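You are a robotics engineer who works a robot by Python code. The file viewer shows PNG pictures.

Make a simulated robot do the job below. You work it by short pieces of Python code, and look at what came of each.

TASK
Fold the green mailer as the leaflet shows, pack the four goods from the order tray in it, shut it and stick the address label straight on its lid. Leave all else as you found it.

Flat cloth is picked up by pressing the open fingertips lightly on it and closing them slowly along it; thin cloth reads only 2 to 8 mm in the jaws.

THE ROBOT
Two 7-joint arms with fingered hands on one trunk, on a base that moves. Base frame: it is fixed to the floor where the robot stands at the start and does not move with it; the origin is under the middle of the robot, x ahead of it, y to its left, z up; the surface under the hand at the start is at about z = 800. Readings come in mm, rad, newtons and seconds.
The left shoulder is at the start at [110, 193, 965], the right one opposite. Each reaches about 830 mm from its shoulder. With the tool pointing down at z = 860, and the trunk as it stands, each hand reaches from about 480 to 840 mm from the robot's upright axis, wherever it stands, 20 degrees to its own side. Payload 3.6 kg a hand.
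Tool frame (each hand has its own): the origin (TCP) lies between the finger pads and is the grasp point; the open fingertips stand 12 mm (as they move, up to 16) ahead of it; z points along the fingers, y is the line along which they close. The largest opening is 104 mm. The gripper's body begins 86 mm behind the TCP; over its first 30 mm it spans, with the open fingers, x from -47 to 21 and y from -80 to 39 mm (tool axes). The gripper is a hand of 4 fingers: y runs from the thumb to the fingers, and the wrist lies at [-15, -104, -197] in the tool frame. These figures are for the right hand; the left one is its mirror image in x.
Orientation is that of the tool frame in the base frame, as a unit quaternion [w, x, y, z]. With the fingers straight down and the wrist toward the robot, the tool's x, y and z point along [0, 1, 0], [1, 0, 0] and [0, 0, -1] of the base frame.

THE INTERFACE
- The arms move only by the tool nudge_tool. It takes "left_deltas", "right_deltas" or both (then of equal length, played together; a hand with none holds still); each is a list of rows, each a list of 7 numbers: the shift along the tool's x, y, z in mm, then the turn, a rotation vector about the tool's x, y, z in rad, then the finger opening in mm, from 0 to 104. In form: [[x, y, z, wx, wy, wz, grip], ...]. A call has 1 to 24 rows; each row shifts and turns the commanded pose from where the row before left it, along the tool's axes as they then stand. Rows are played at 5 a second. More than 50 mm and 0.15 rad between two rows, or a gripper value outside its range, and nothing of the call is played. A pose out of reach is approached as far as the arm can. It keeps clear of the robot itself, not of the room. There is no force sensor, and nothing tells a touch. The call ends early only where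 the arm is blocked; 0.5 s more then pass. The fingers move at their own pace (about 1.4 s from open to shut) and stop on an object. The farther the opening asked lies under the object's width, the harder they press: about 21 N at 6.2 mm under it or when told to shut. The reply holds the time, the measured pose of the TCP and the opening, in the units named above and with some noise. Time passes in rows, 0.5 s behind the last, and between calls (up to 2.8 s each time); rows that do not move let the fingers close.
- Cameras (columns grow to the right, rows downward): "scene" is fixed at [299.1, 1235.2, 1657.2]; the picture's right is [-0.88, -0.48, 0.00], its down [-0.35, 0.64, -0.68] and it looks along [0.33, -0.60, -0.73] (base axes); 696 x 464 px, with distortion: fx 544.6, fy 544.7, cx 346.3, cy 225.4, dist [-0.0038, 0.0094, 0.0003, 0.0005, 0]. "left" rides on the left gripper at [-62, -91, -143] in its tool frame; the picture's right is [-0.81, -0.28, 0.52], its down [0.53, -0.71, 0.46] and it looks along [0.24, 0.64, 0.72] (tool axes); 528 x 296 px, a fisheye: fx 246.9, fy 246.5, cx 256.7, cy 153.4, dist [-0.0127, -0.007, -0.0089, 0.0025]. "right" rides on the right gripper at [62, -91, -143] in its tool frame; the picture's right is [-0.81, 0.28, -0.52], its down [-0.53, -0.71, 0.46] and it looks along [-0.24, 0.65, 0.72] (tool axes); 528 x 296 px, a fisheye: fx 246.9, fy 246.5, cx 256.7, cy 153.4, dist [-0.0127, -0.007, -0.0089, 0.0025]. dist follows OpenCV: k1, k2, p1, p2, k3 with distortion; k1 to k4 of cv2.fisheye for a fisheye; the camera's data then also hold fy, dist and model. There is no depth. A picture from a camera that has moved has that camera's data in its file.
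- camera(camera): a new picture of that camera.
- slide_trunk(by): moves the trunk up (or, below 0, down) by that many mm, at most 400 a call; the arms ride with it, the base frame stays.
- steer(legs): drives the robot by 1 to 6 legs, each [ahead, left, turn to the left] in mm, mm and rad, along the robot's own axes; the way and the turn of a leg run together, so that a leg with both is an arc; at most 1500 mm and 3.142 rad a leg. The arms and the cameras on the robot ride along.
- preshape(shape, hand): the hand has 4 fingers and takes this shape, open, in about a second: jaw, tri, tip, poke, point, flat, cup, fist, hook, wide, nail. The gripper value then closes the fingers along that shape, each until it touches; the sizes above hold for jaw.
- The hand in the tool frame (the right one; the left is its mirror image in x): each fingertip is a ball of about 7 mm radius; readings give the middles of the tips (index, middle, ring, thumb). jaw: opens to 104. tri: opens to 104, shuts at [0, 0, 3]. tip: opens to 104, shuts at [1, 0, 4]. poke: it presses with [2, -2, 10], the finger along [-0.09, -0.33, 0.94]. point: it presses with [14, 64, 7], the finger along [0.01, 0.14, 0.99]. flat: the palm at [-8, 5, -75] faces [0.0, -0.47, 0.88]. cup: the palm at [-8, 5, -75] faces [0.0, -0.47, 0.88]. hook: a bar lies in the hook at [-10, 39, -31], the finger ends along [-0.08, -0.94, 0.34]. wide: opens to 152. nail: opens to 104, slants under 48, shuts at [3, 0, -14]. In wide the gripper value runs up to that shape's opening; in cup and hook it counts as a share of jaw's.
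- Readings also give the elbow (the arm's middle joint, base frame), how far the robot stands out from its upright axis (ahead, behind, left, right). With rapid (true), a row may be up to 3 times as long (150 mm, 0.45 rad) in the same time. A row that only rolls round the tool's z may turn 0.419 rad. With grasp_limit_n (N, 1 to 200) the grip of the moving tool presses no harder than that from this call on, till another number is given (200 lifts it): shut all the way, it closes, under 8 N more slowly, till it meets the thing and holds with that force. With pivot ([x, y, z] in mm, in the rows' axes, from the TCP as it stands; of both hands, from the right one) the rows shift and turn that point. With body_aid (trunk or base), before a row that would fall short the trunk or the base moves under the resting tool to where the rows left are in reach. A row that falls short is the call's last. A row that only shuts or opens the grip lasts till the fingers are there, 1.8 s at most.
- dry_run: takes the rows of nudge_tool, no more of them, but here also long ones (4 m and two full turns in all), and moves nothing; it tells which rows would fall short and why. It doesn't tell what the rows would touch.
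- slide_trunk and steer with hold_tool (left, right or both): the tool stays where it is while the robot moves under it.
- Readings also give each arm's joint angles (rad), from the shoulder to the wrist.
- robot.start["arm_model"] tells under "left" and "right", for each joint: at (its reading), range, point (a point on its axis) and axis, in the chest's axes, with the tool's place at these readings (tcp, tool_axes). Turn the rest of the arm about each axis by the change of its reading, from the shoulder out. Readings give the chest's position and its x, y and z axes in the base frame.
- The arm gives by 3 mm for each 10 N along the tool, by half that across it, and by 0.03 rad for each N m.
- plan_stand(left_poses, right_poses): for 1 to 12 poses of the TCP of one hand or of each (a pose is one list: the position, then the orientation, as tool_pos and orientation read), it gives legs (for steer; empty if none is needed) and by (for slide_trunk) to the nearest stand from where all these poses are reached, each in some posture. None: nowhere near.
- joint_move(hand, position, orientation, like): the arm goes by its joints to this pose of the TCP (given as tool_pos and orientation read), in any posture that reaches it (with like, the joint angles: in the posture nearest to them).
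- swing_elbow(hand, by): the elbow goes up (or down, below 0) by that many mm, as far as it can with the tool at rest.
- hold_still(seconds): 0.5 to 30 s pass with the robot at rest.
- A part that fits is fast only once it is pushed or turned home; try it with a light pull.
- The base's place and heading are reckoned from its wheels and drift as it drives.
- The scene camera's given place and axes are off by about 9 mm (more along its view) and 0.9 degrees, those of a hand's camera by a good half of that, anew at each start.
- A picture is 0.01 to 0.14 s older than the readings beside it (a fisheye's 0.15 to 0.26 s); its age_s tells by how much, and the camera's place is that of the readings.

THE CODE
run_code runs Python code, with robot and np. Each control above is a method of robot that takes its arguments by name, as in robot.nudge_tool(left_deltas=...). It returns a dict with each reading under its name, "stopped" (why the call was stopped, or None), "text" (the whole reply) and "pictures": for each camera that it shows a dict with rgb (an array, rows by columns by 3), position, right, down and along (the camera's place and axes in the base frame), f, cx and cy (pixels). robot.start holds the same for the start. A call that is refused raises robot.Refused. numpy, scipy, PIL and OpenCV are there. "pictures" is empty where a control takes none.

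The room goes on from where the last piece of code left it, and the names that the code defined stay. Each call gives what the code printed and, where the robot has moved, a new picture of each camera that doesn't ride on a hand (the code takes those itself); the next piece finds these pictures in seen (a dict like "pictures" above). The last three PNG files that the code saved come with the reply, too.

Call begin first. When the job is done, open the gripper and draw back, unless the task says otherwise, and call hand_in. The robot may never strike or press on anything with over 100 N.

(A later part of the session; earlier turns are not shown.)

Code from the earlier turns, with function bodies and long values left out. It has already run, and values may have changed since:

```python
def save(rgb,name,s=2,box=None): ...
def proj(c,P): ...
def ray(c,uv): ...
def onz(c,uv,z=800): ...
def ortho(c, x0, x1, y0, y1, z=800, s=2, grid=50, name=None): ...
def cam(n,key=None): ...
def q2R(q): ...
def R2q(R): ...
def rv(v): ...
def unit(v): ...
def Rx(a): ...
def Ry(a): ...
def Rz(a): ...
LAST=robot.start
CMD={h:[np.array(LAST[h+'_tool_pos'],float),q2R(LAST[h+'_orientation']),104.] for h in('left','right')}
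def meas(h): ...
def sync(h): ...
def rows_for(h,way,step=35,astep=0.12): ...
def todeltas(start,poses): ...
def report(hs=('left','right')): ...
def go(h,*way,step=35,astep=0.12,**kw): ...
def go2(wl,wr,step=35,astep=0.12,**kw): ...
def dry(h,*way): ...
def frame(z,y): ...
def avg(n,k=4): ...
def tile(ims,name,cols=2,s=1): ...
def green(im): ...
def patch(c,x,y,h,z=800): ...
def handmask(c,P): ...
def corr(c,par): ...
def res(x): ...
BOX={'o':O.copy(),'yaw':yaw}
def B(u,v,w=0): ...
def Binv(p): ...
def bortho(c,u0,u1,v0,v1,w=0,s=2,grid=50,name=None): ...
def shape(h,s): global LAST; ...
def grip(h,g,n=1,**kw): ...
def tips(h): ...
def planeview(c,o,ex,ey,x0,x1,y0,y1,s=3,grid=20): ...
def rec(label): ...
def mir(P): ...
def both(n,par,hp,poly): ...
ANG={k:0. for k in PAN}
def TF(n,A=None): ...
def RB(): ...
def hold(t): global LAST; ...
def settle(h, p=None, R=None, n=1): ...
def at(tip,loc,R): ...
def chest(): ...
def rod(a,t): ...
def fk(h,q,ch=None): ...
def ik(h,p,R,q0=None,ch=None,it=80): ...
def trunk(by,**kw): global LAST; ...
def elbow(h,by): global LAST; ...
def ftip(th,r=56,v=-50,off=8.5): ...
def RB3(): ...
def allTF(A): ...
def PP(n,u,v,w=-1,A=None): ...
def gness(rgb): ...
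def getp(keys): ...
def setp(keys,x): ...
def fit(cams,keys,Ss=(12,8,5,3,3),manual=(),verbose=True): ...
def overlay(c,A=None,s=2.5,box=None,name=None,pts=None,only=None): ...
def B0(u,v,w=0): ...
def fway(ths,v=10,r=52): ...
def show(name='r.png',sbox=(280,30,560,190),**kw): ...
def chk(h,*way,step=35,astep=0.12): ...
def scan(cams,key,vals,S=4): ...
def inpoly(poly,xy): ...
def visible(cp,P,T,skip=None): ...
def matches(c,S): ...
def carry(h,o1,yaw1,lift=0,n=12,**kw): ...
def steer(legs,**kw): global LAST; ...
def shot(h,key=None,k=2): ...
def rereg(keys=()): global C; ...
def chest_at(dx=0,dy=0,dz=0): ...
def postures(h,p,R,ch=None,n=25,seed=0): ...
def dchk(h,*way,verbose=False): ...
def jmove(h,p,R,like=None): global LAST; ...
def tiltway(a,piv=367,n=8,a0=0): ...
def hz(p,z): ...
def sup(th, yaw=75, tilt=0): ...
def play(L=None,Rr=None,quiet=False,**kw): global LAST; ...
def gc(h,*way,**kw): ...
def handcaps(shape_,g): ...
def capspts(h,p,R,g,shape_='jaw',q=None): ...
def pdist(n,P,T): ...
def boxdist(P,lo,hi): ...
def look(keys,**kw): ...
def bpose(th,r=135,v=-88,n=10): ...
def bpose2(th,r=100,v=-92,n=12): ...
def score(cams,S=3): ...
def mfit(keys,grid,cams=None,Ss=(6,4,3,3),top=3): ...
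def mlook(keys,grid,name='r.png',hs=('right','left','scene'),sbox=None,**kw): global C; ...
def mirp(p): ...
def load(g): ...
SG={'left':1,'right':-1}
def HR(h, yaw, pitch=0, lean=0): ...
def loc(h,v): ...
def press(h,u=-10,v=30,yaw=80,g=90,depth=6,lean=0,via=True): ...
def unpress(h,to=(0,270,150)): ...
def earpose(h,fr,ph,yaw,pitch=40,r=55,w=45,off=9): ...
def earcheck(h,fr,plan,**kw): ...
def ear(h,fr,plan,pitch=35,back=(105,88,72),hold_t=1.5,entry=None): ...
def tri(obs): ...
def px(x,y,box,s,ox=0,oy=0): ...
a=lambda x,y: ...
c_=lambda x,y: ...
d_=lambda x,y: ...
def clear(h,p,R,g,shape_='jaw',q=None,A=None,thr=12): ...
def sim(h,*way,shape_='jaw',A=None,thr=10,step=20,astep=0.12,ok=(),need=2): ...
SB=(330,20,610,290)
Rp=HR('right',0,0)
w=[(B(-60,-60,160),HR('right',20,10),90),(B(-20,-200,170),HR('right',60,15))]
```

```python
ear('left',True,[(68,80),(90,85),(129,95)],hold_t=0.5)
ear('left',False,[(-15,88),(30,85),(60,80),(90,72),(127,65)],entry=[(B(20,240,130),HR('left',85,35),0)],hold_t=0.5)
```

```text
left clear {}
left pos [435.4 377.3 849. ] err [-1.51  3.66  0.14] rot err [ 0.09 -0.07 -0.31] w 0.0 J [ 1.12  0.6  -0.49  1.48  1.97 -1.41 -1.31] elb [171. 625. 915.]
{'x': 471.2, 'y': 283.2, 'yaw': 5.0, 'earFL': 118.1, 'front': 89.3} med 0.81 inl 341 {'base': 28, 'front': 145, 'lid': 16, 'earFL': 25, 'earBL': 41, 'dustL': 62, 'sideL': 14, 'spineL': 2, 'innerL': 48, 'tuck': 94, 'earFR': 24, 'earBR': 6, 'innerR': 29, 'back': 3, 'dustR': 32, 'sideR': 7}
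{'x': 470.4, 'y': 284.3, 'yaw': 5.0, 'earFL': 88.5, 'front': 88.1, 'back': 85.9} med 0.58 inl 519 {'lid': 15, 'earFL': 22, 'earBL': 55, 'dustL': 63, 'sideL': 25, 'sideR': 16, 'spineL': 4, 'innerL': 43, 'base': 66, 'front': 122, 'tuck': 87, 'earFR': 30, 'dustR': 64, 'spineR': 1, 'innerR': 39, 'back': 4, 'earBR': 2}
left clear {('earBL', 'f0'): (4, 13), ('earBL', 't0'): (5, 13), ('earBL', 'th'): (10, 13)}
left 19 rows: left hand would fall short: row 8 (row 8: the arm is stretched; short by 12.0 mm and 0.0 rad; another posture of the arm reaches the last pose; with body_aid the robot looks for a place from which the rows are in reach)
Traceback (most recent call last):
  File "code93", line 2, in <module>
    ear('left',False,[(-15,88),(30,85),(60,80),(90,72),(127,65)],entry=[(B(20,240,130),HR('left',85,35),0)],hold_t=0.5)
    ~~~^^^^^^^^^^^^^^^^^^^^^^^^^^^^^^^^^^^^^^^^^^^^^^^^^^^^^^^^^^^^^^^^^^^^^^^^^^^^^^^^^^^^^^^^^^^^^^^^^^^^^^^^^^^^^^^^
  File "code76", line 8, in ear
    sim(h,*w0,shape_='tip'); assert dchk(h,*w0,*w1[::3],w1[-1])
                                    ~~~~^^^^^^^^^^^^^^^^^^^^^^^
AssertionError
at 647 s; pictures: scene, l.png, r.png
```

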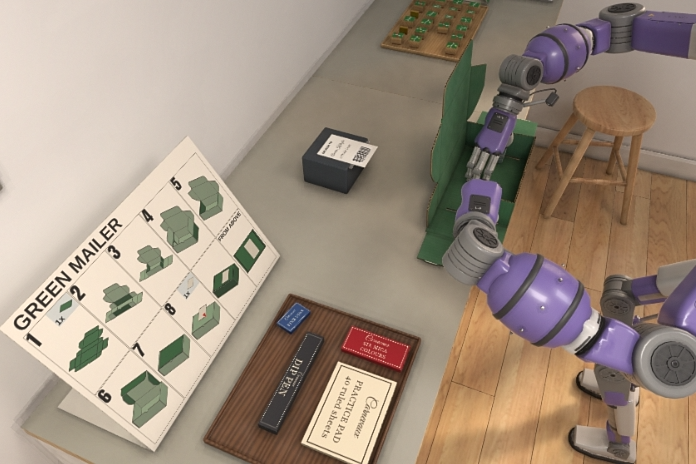

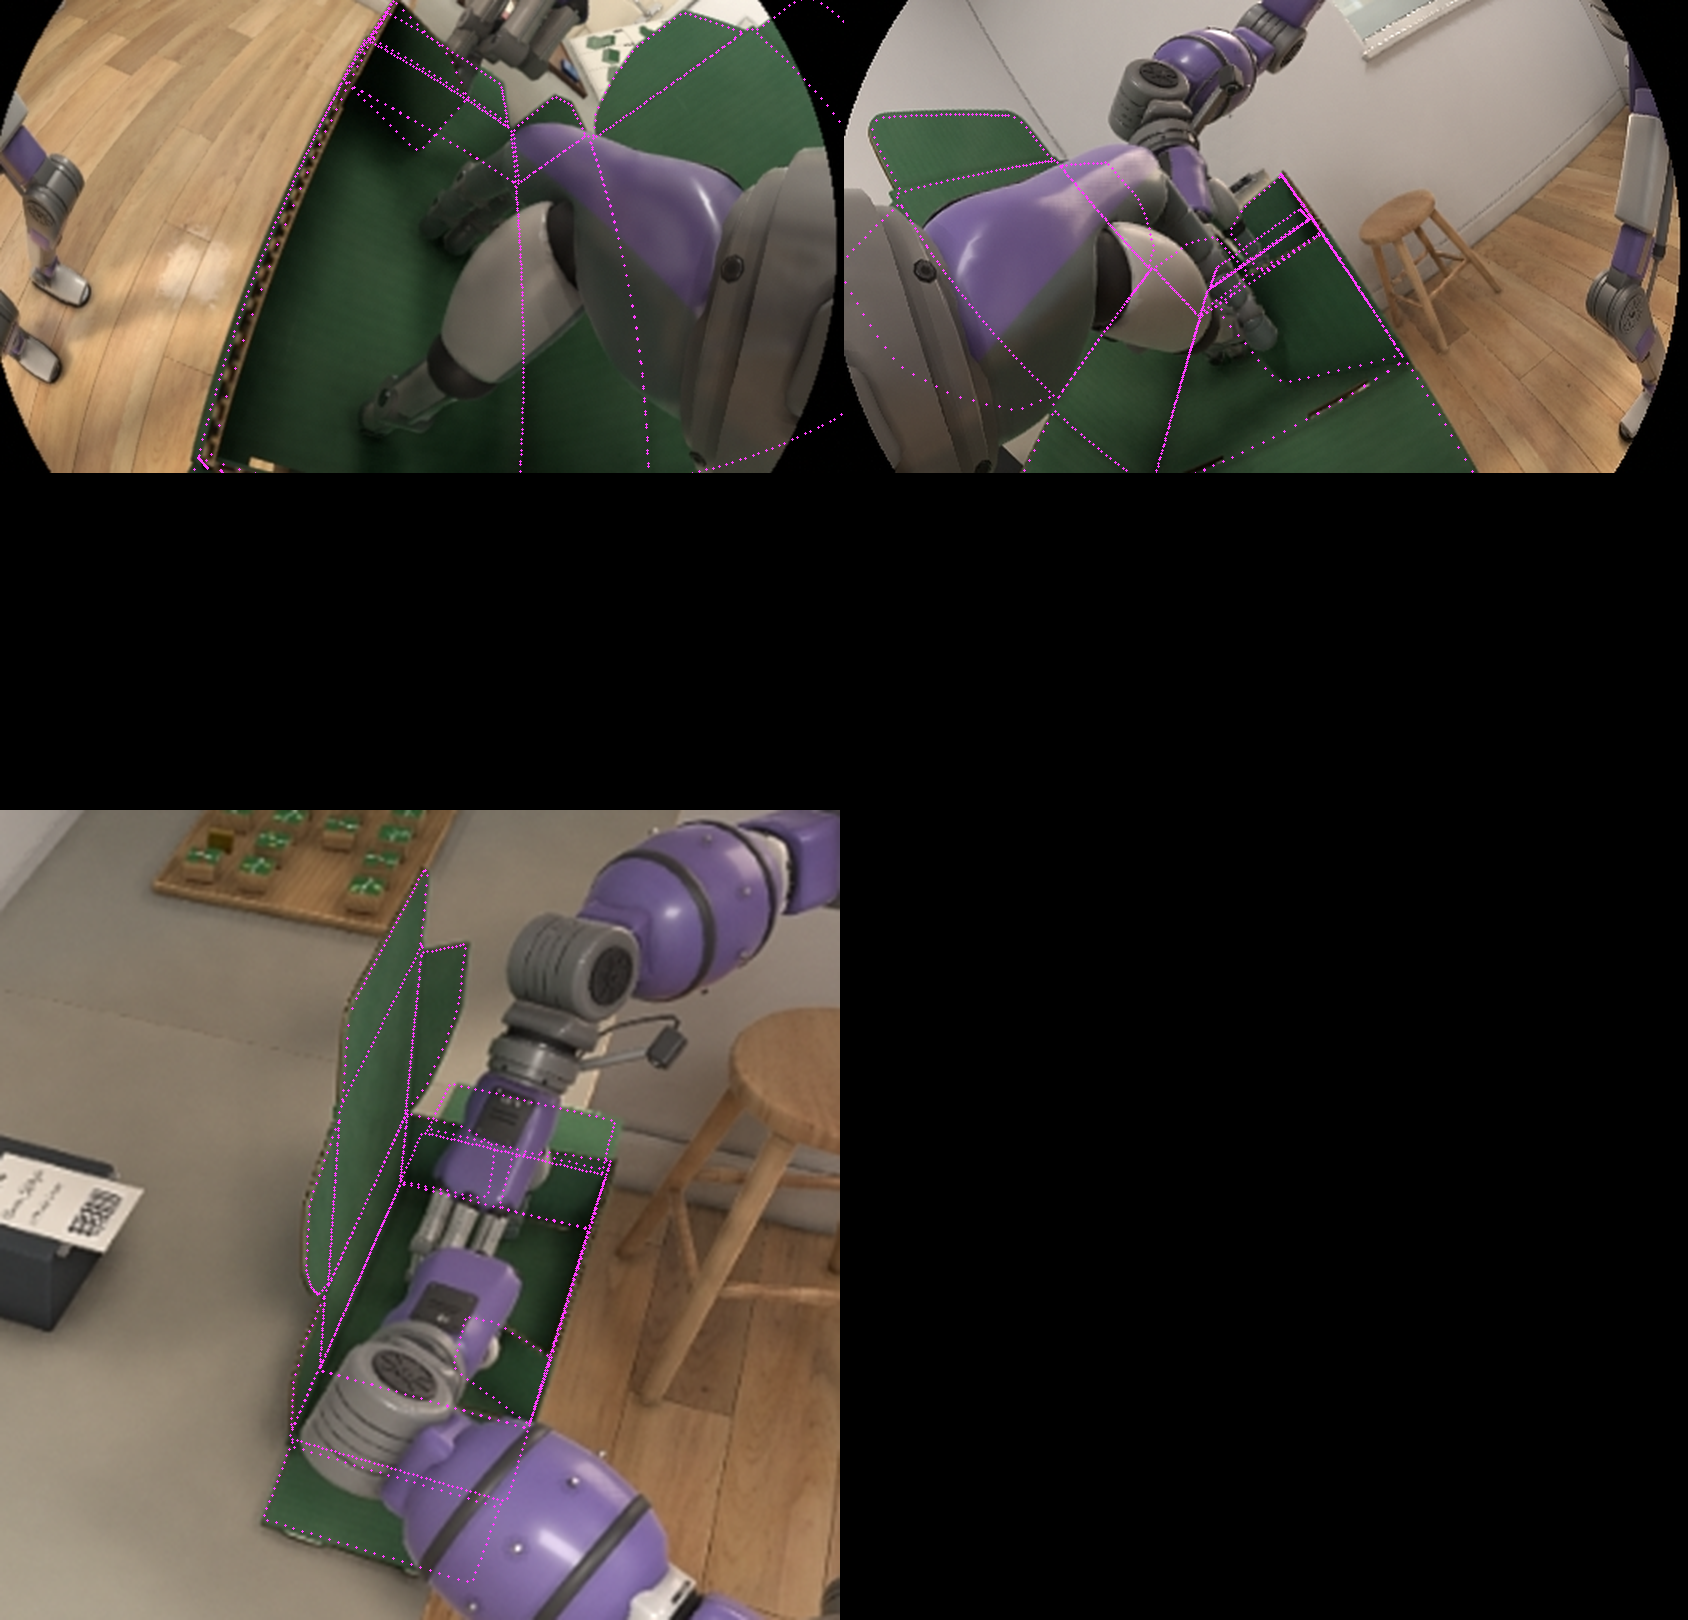

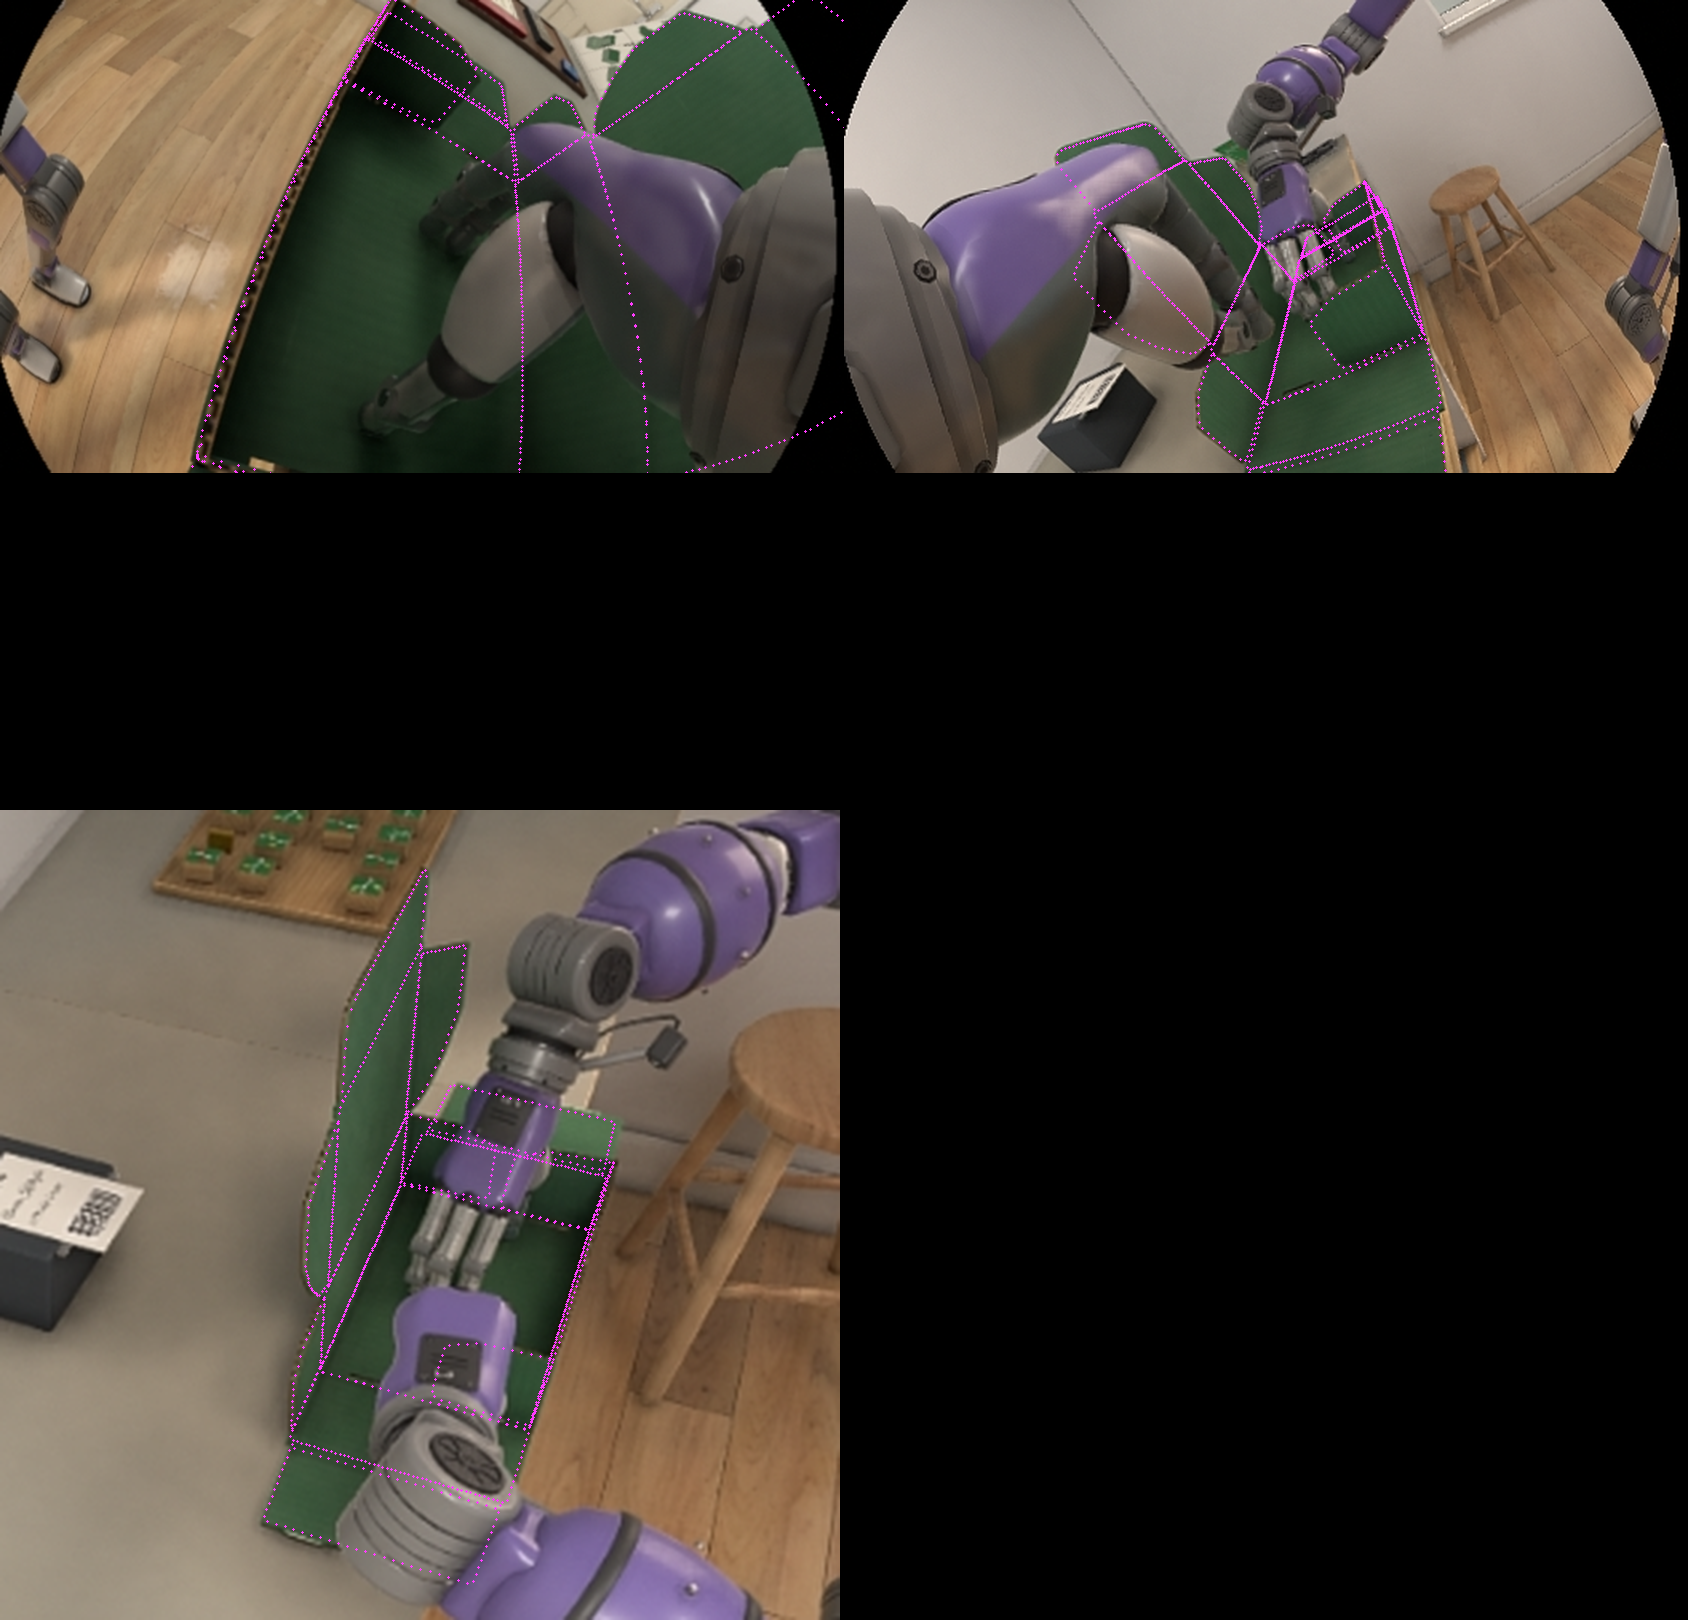

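```python
pr=[CMD['right'][0].copy(),CMD['right'][1].copy()]
steer([[50,0,0]],hold_tool='both'); print(Binv(tips('right')))
rereg(['front','back']); show(sbox=SB)
```

```text
steer None [9.7, 253.0, 0.104]
[[ -2.26  25.97   6.88]
 [ 15.72  23.17   8.22]
 [ 32.16  21.45  10.76]
 [-13.68 -75.94   6.66]]
{'x': 470.9, 'y': 285.2, 'yaw': 5.2} med 0.39 inl 243 {'base': 27, 'front': 50, 'back': 3, 'lid': 10, 'tuck': 46, 'earFL': 11, 'earFR': 11, 'earBL': 19, 'earBR': 2, 'dustL': 30, 'dustR': 32, 'sideL': 11, 'sideR': 2, 'spineL': 1, 'innerL': 19, 'innerR': 27}
{'x': 470.6, 'y': 286.6, 'yaw': 4.9, 'front': 87.3, 'back': 86.3} med 0.52 inl 276 {'base': 39, 'front': 75, 'back': 1, 'lid': 5, 'tuck': 41, 'earFR': 19, 'earBL': 35, 'dustR': 31, 'sideL': 14, 'sideR': 12, 'spineL': 3, 'spineR': 1, 'innerL': 23, 'innerR': 12, 'earFL': 10, 'dustL': 33}
at 658 s; pictures: scene, r.png
```

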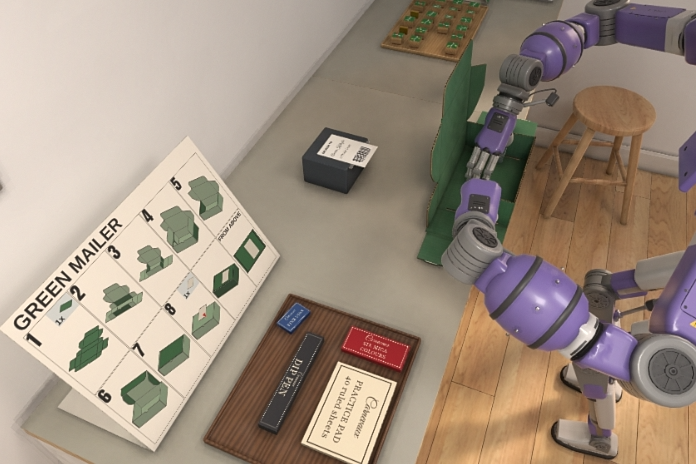

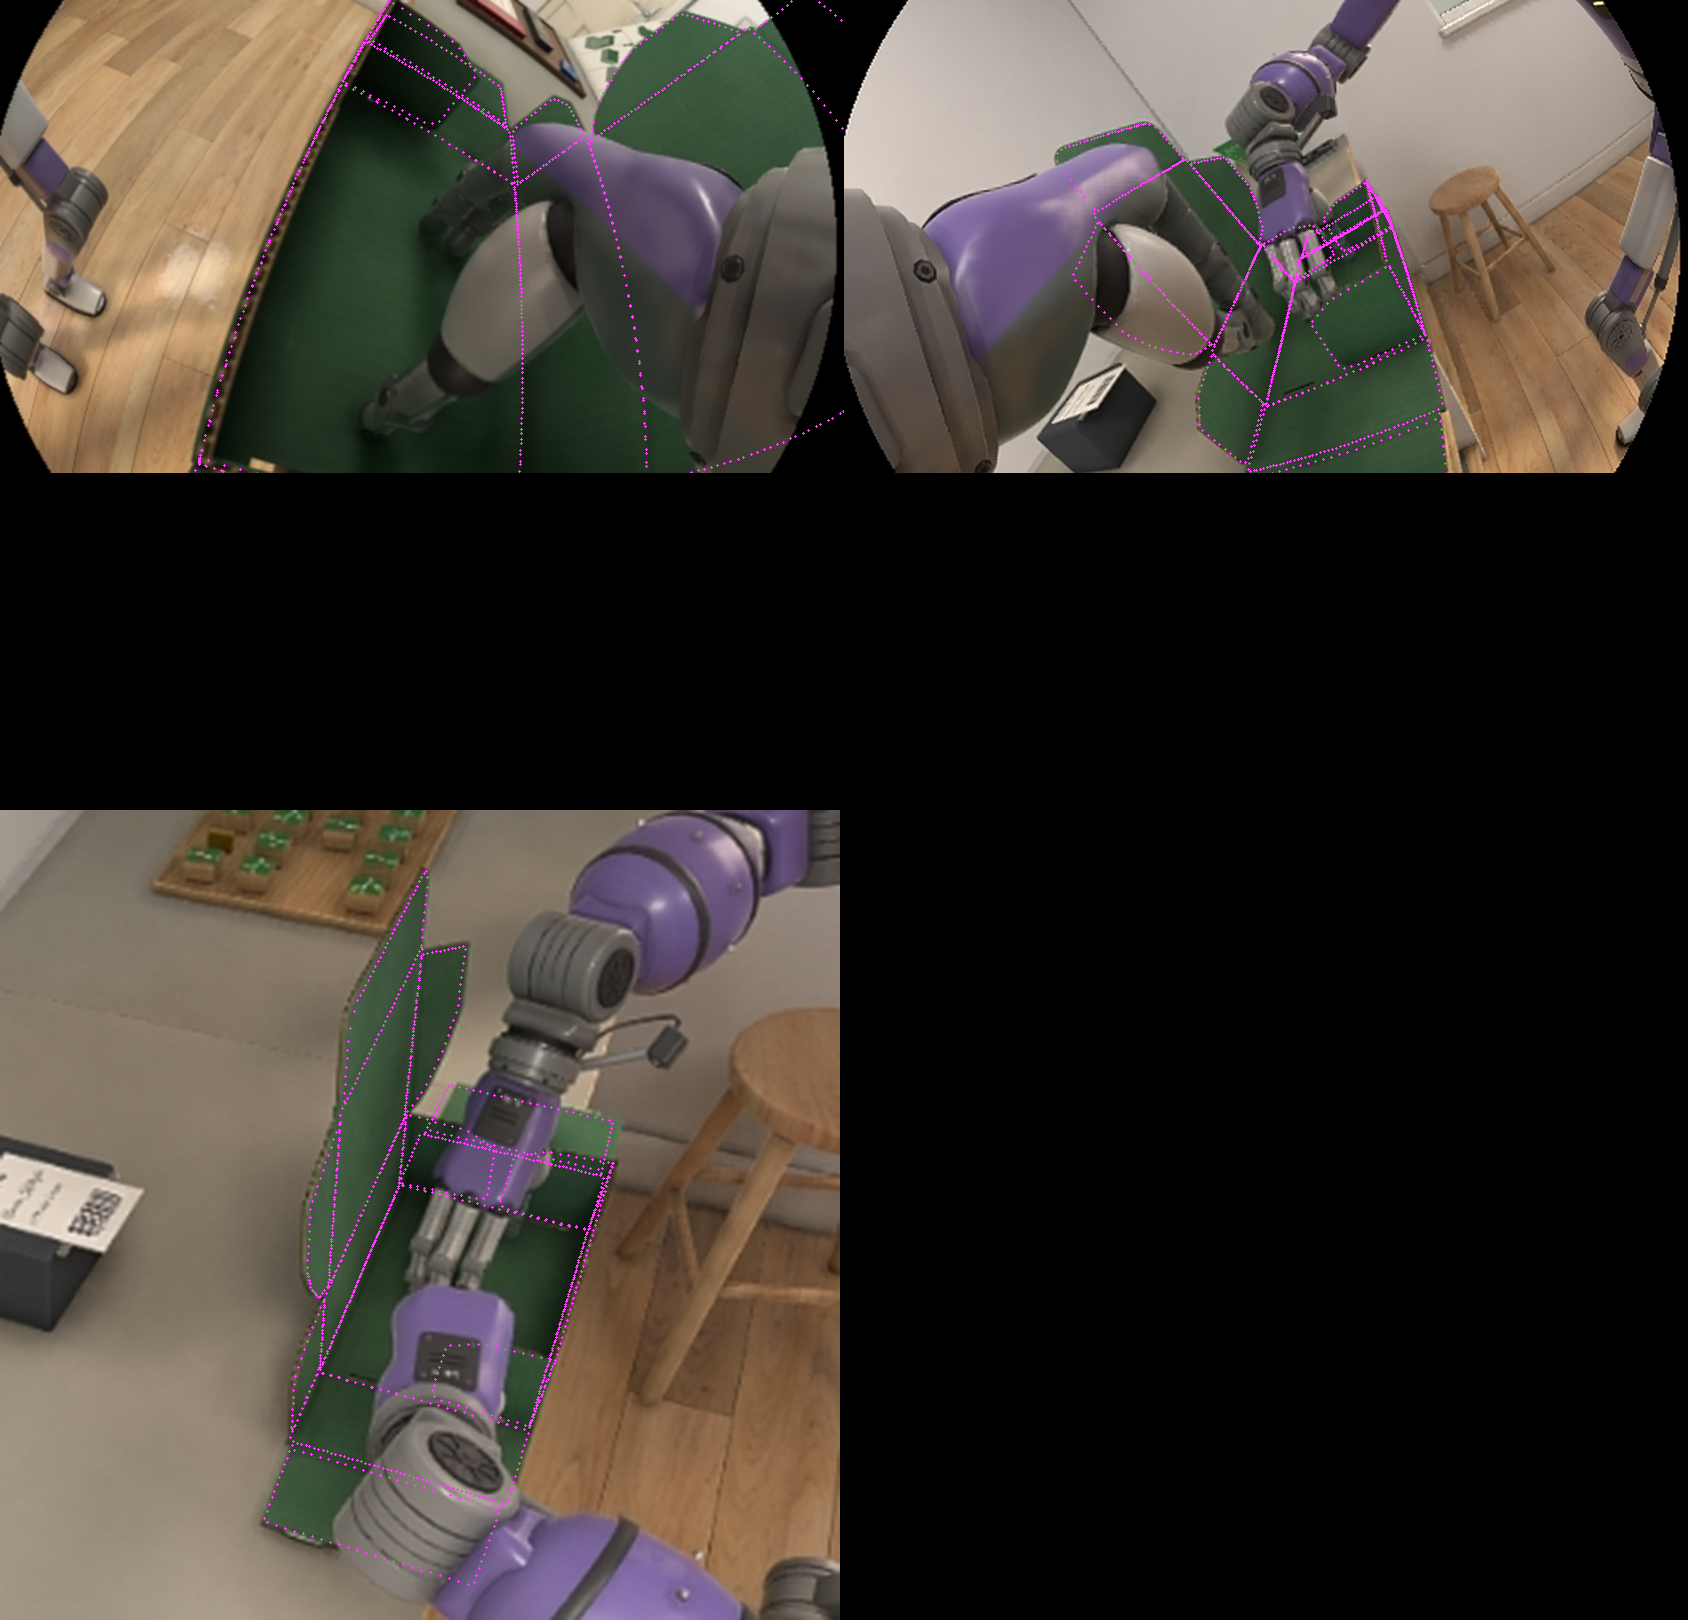

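```python
go('right',(CMD['right'][0]-[0,0,2],None)); print(Binv(tips('right'))[:,2])
ear('left',False,[(-20,88),(30,85),(60,80),(90,72),(127,65)],entry=[(B(20,240,130),HR('left',85,35),0)],hold_t=0.5)
```

```text
right pos [468.  259.1 812.7] err [0.3 0.4 2.1] rot err [ 0.11 -0.01  0.  ] w 86.2 J [ 1.72  0.8  -1.45  1.94  1.44 -0.87 -0.31] elb [ 353. -110. 1037.]
[ 7.08  7.14 10.96  7.43]
left clear {('earBL', 'f0'): (9, 13)}
left pos [488.7 385.6 850.8] err [-1.03  1.74  1.94] rot err [ 0.17  0.23 -0.48] w 0.0 J [ 0.81  0.76 -0.39  1.92  1.68 -0.82 -0.88] elb [137. 667. 906.]
{'x': 469.8, 'y': 287.3, 'yaw': 4.7, 'earBL': 122.7, 'back': 84.7} med 0.67 inl 422 {'base': 50, 'lid': 15, 'earFL': 25, 'earBL': 23, 'dustL': 76, 'sideR': 15, 'innerL': 51, 'front': 119, 'back': 22, 'tuck': 94, 'earFR': 28, 'earBR': 9, 'dustR': 52, 'sideL': 18, 'spineR': 1, 'innerR': 39, 'spineL': 1}
{'x': 468.1, 'y': 283.8, 'yaw': 5.0, 'earBL': 91.4, 'front': 89.7, 'back': 83.9} med 0.92 inl 282 {'lid': 15, 'earFL': 31, 'earFR': 30, 'earBL': 19, 'dustL': 55, 'innerL': 20, 'base': 29, 'front': 98, 'back': 13, 'tuck': 92, 'earBR': 5, 'dustR': 55, 'sideL': 33, 'sideR': 9, 'spineL': 1, 'innerR': 27}
at 684 s; pictures: scene, l.png, r.png
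```

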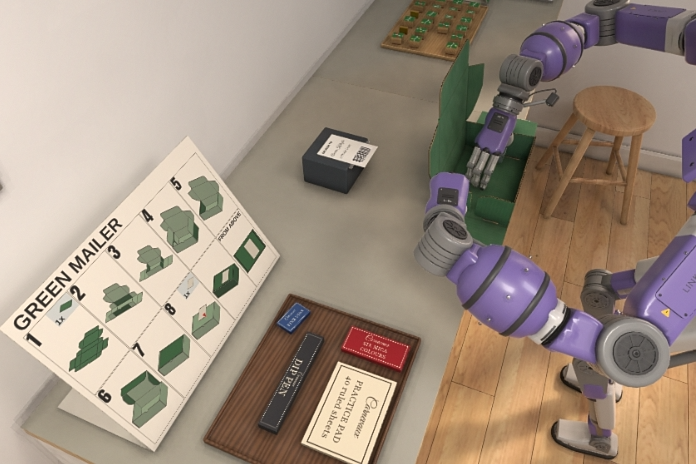

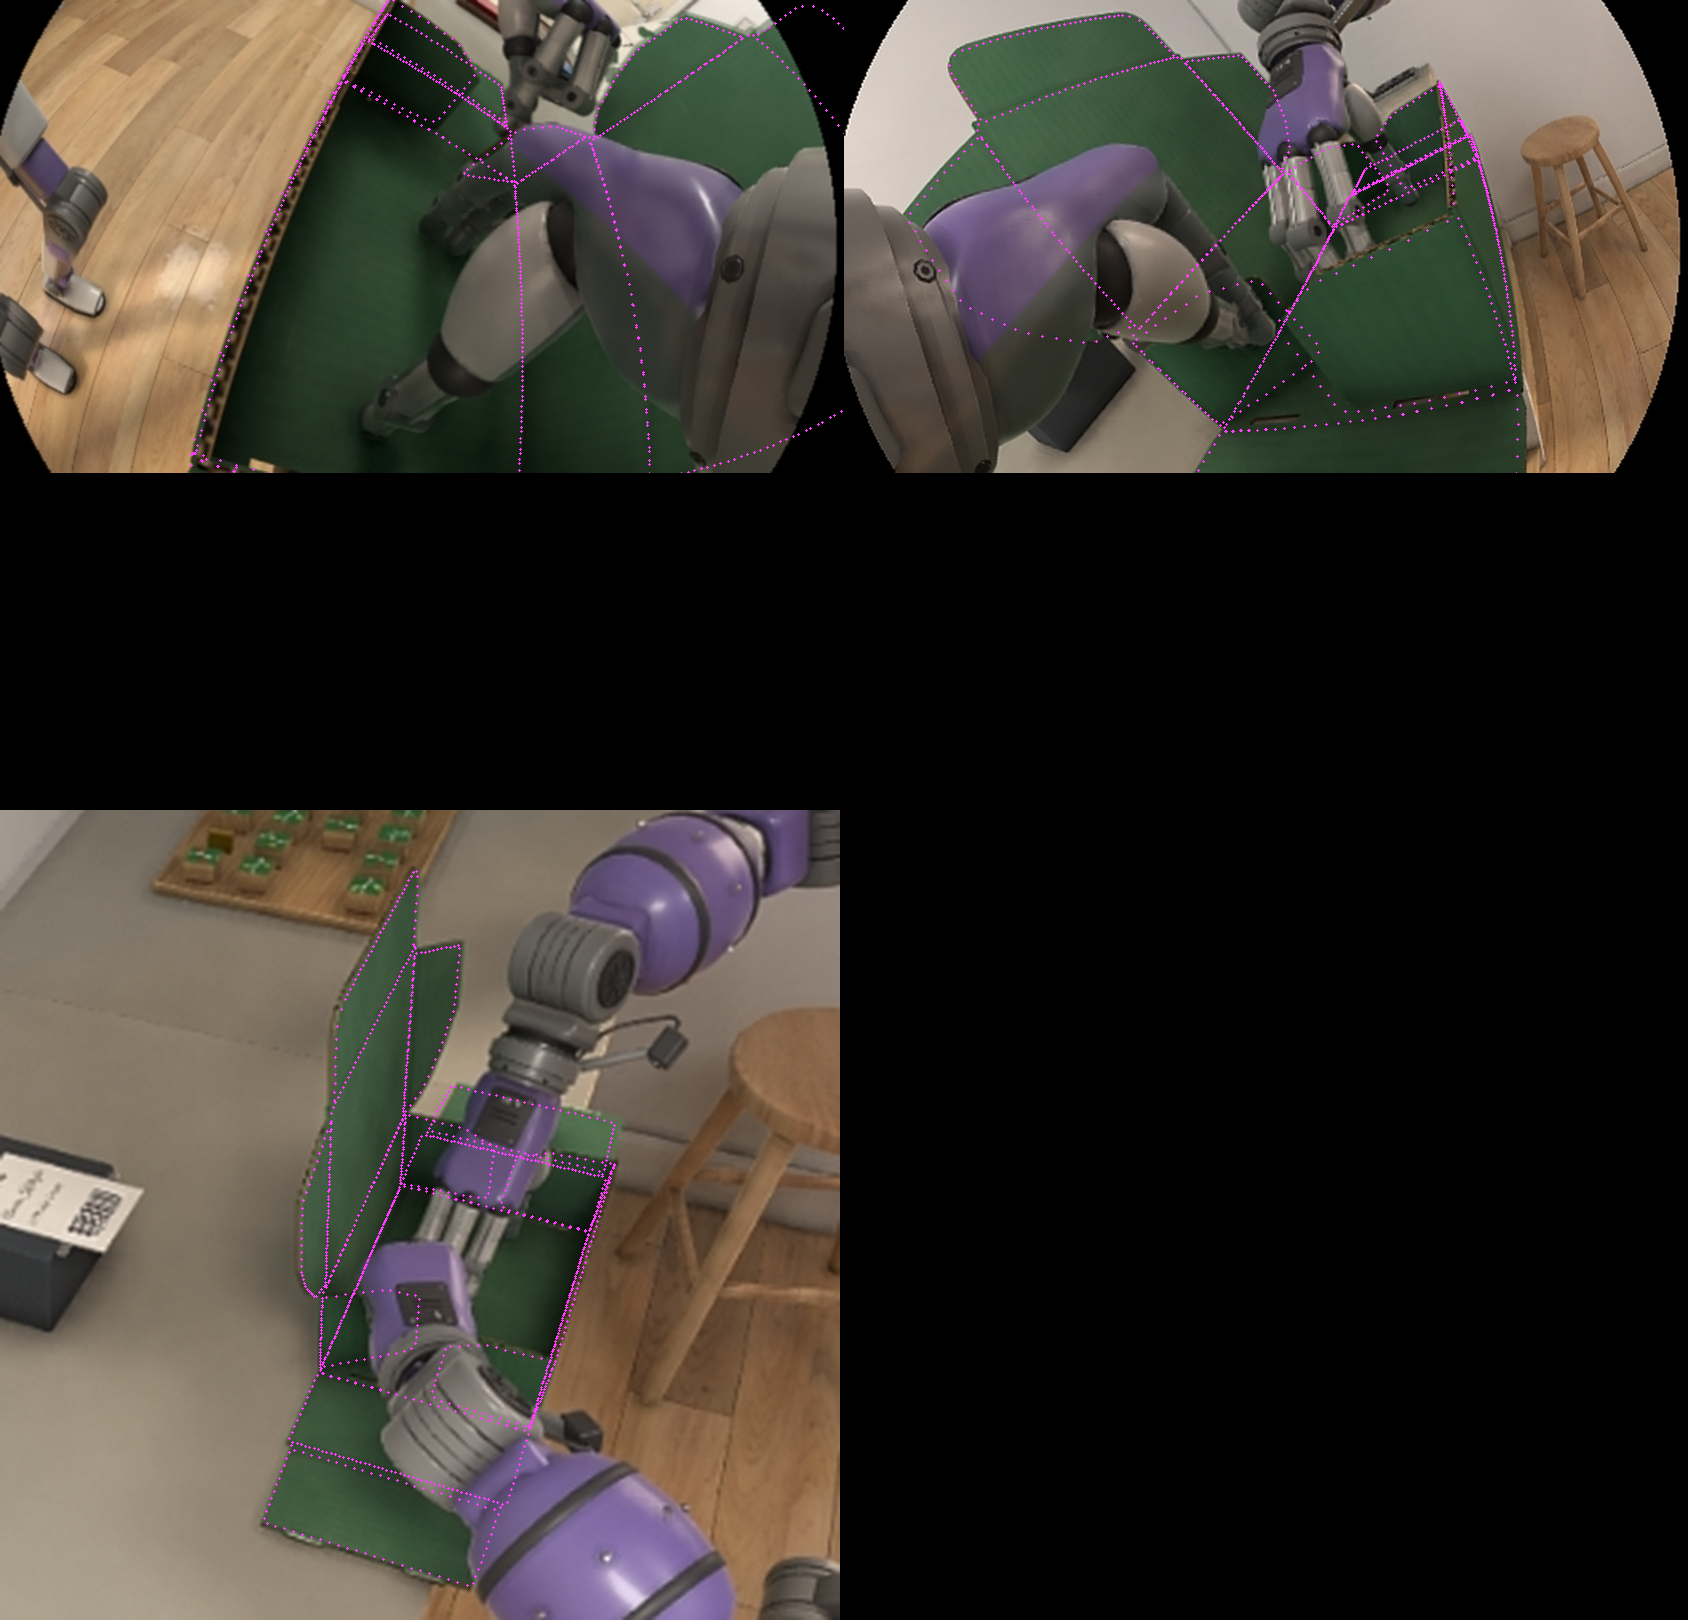

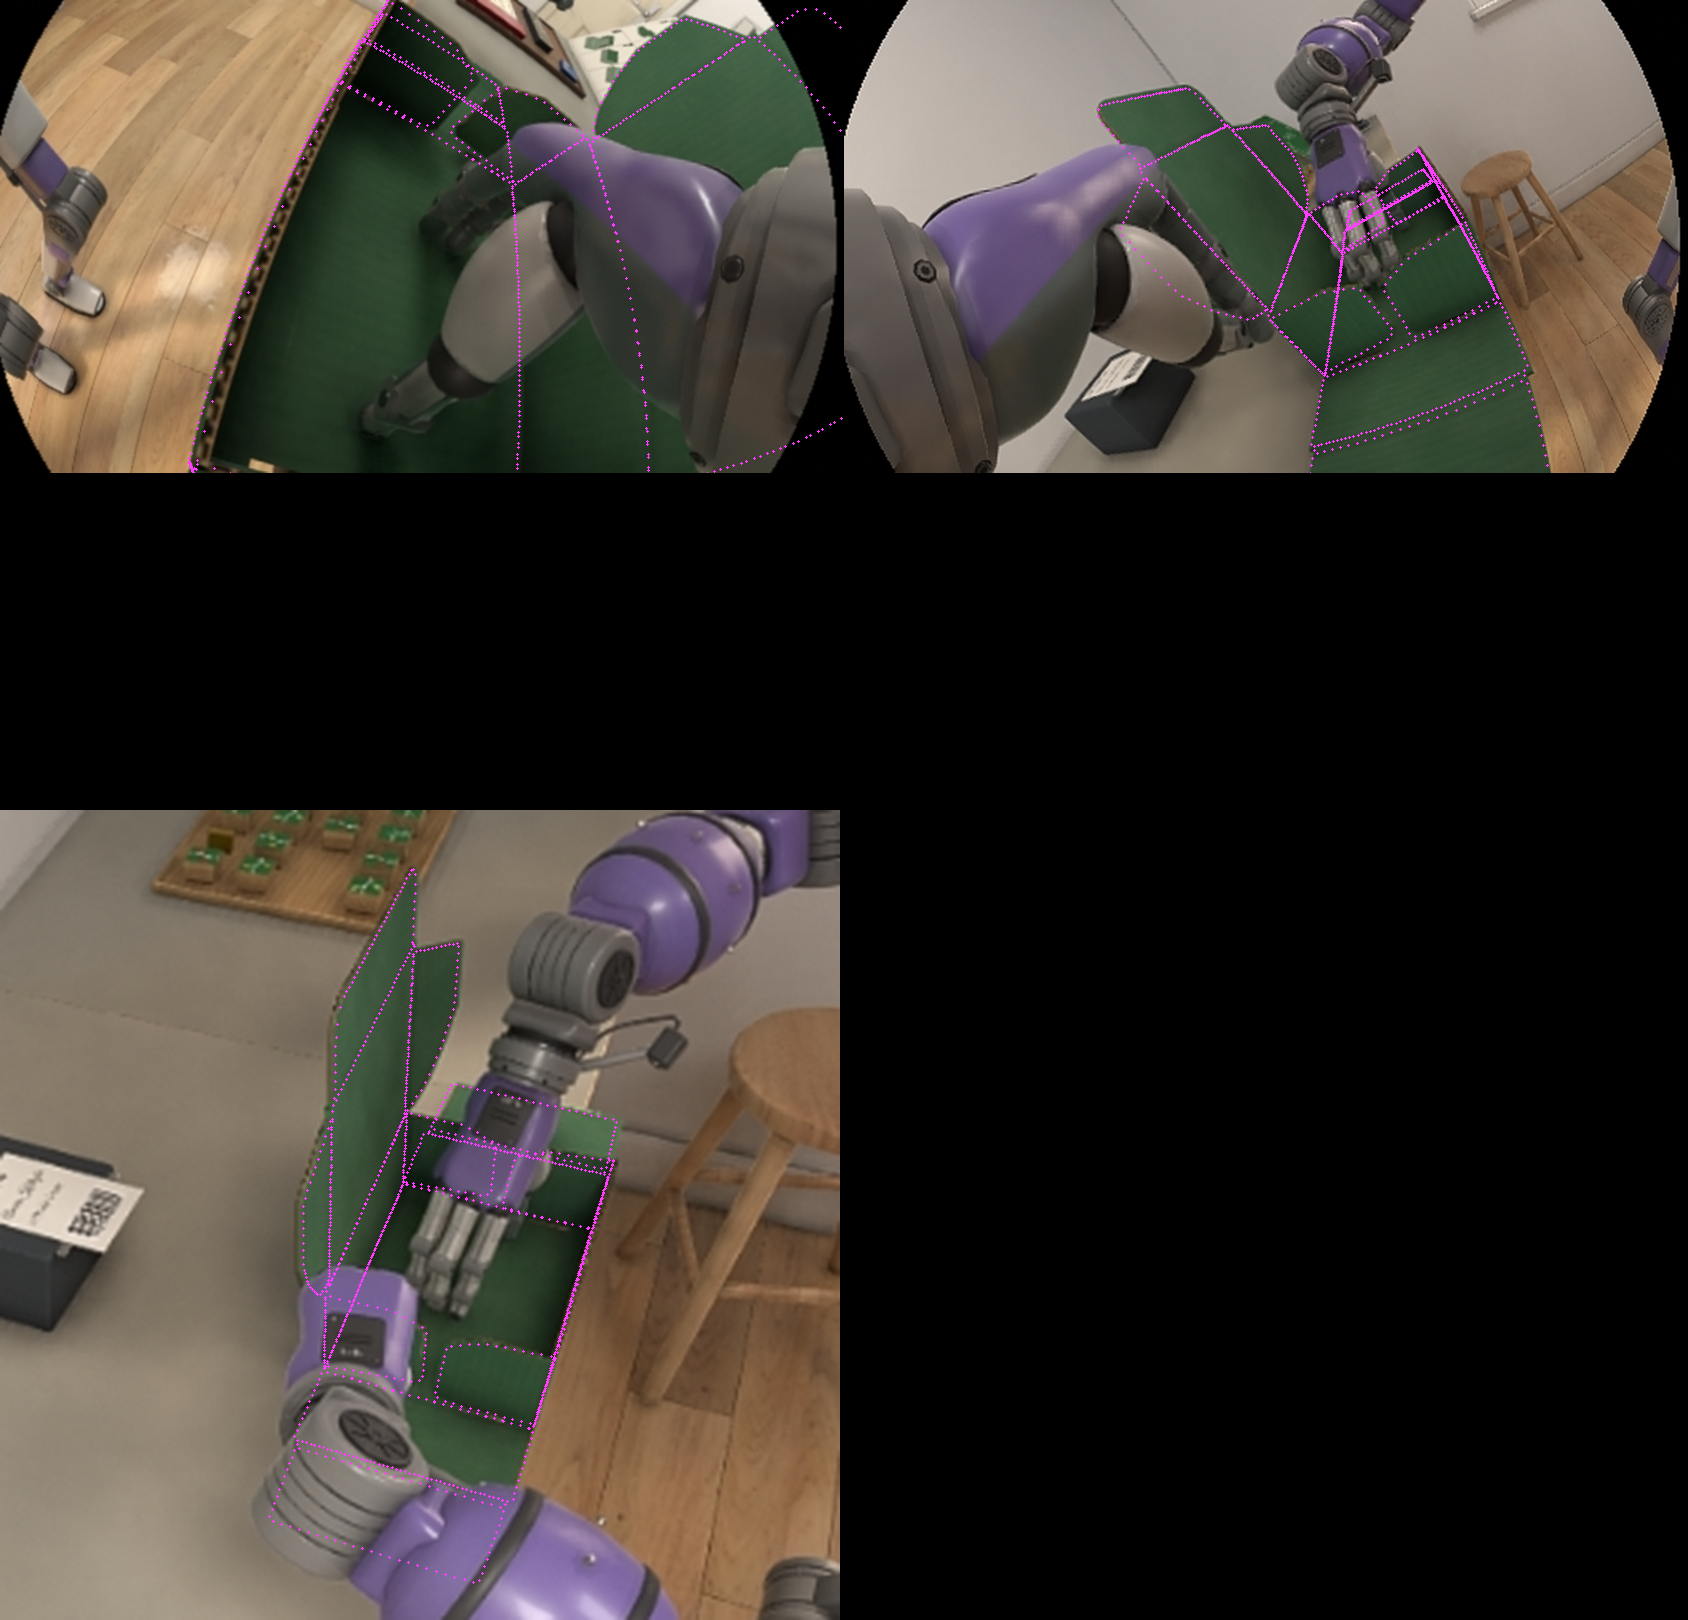

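```python
w=[(B(-20,280,150),HR('left',65,35),0)]; sim('left',*w,shape_='tip'); gc('left',*w,quiet=True)
shape('left','jaw'); hold(0.7); grip('left',40); hold(0.5); print(LAST['left_fingertips'],LAST['left_width'])
mlook(['x','y','yaw','front','back','earFL','earBL'],{'back':[82,84,86]},sbox=SB)
def AS(h,a,ph,k=0.5):
    A=dict(ANG); c=h[0].upper(); A['side'+c]=a; A['spine'+c]=ph*k; A['inner'+c]=ph*(1-k); return A
def inpt(h,a,ph,r,u,off=7.5,k=0.5):
    return PP('inner'+h[0].upper(),u,SG[h]*(199+r),-2.6-off,AS(h,a,ph,k))
def simA(h,L,shape_='jaw',thr=10):
    q=np.array(LAST[h+'_joint angles']); 
    for i,(p,R,g,A) in enumerate(L):
        q,e,a,pts=ik(h,p,R,q); c=clear(h,p,R,g,shape_,q,A,thr)
        print(i,Binv(p).round(),'g',round(g),'ik',round(float(np.linalg.norm(e)),1),dict(sorted(c.items(),key=lambda t:t[1])))
TT40=np.array([0,-27,3.])
def lift1(h):
    L=[]
    for a,ph,u,yw,pt,r,off in [(0,0,-63,58,66,56,14),(0,0,-63,58,66,56,7.5),(5,4,-63,58,66,56,7.5),(12,10,-62,58,65,56,7.5),(20,17,-56,60,56,55,7.5),(30,24,-50,63,44,54,7.5),(42,24,-45,67,33,54,7.5),(55,24,-40,71,24,54,7.5),(68,24,-36,75,18,54,7.5),(80,24,-33,78,15,54,7.5),(90,26,-30,80,15,54,7.5),(90,38,-30,80,15,54,7.5)]:
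        R=HR(h,yw,pt); L.append((at(inpt(h,a,ph,r,u,off),TT40,R),R,40,AS(h,a,ph)))
    return L
L1=lift1('left'); simA('left',L1)
p0,R0=L1[0][:2]; dz=R0[:,2].copy(); dz[2]=0; dz=unit(dz)
w0=[(p0-dz*70+[0,0,90],R0),(p0-dz*60,R0),(p0-dz*35,R0)]
sim('left',*w0); print(dchk('left',*w0,*[l[:2] for l in L1],verbose=True))
```

```text
left clear {}
[[-5.9, 26.6, 4.8], [11.1, 26.5, 4.1], [26.7, 28.3, -0.1], [0.7, -27.9, 3.4]] 39.5
{'x': 470.0, 'y': 285.7, 'yaw': 4.9, 'front': 88.6, 'back': 84.4, 'earFL': 83.9, 'earBL': 90.4} med 0.57 inl 519 {'lid': 17, 'earFL': 22, 'earFR': 27, 'earBL': 30, 'dustL': 71, 'innerL': 58, 'base': 67, 'front': 124, 'back': 24, 'tuck': 95, 'earBR': 3, 'dustR': 65, 'sideL': 38, 'sideR': 15, 'spineL': 3, 'spineR': 1, 'innerR': 41}
0 [-59. 248.   9.] g 40 ik 0.0 {('innerL', 'tt'): 6, ('innerL', 'th'): 6, ('table', 'tt'): 9}
1 [-59. 248.  16.] g 40 ik 0.1 {('innerL', 'tt'): -1, ('innerL', 'th'): 0, ('table', 'tt'): 9}
2 [-59. 248.  32.] g 40 ik 0.0 {('innerL', 'tt'): -1, ('innerL', 'th'): 2}
3 [-57. 245.  55.] g 40 ik 0.0 {('innerL', 'tt'): -1, ('innerL', 'th'): 5}
4 [-50. 232.  78.] g 40 ik 0.1 {('innerL', 'tt'): -1, ('innerL', 'th'): 7}
5 [-42. 211. 100.] g 40 ik 0.0 {('innerL', 'tt'): -1, ('innerL', 'th'): 8}
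6 [-37. 188. 117.] g 40 ik 0.0 {('innerL', 'tt'): -1, ('innerL', 'th'): 9}
7 [-32. 160. 131.] g 40 ik 0.0 {('innerL', 'tt'): -1}
8 [-30. 130. 140.] g 40 ik 0.1 {('innerL', 'tt'): -1}
9 [-28. 102. 143.] g 40 ik 0.0 {('innerL', 'tt'): -1}
10 [-26.  76. 142.] g 40 ik 0.0 {('innerL', 'tt'): -1}
11 [-26.  65. 138.] g 40 ik 0.0 {('innerL', 'tt'): -1}
left clear {}
left 23 rows: every row is in reach
True
at 692 s; pictures: scene, r.png
```

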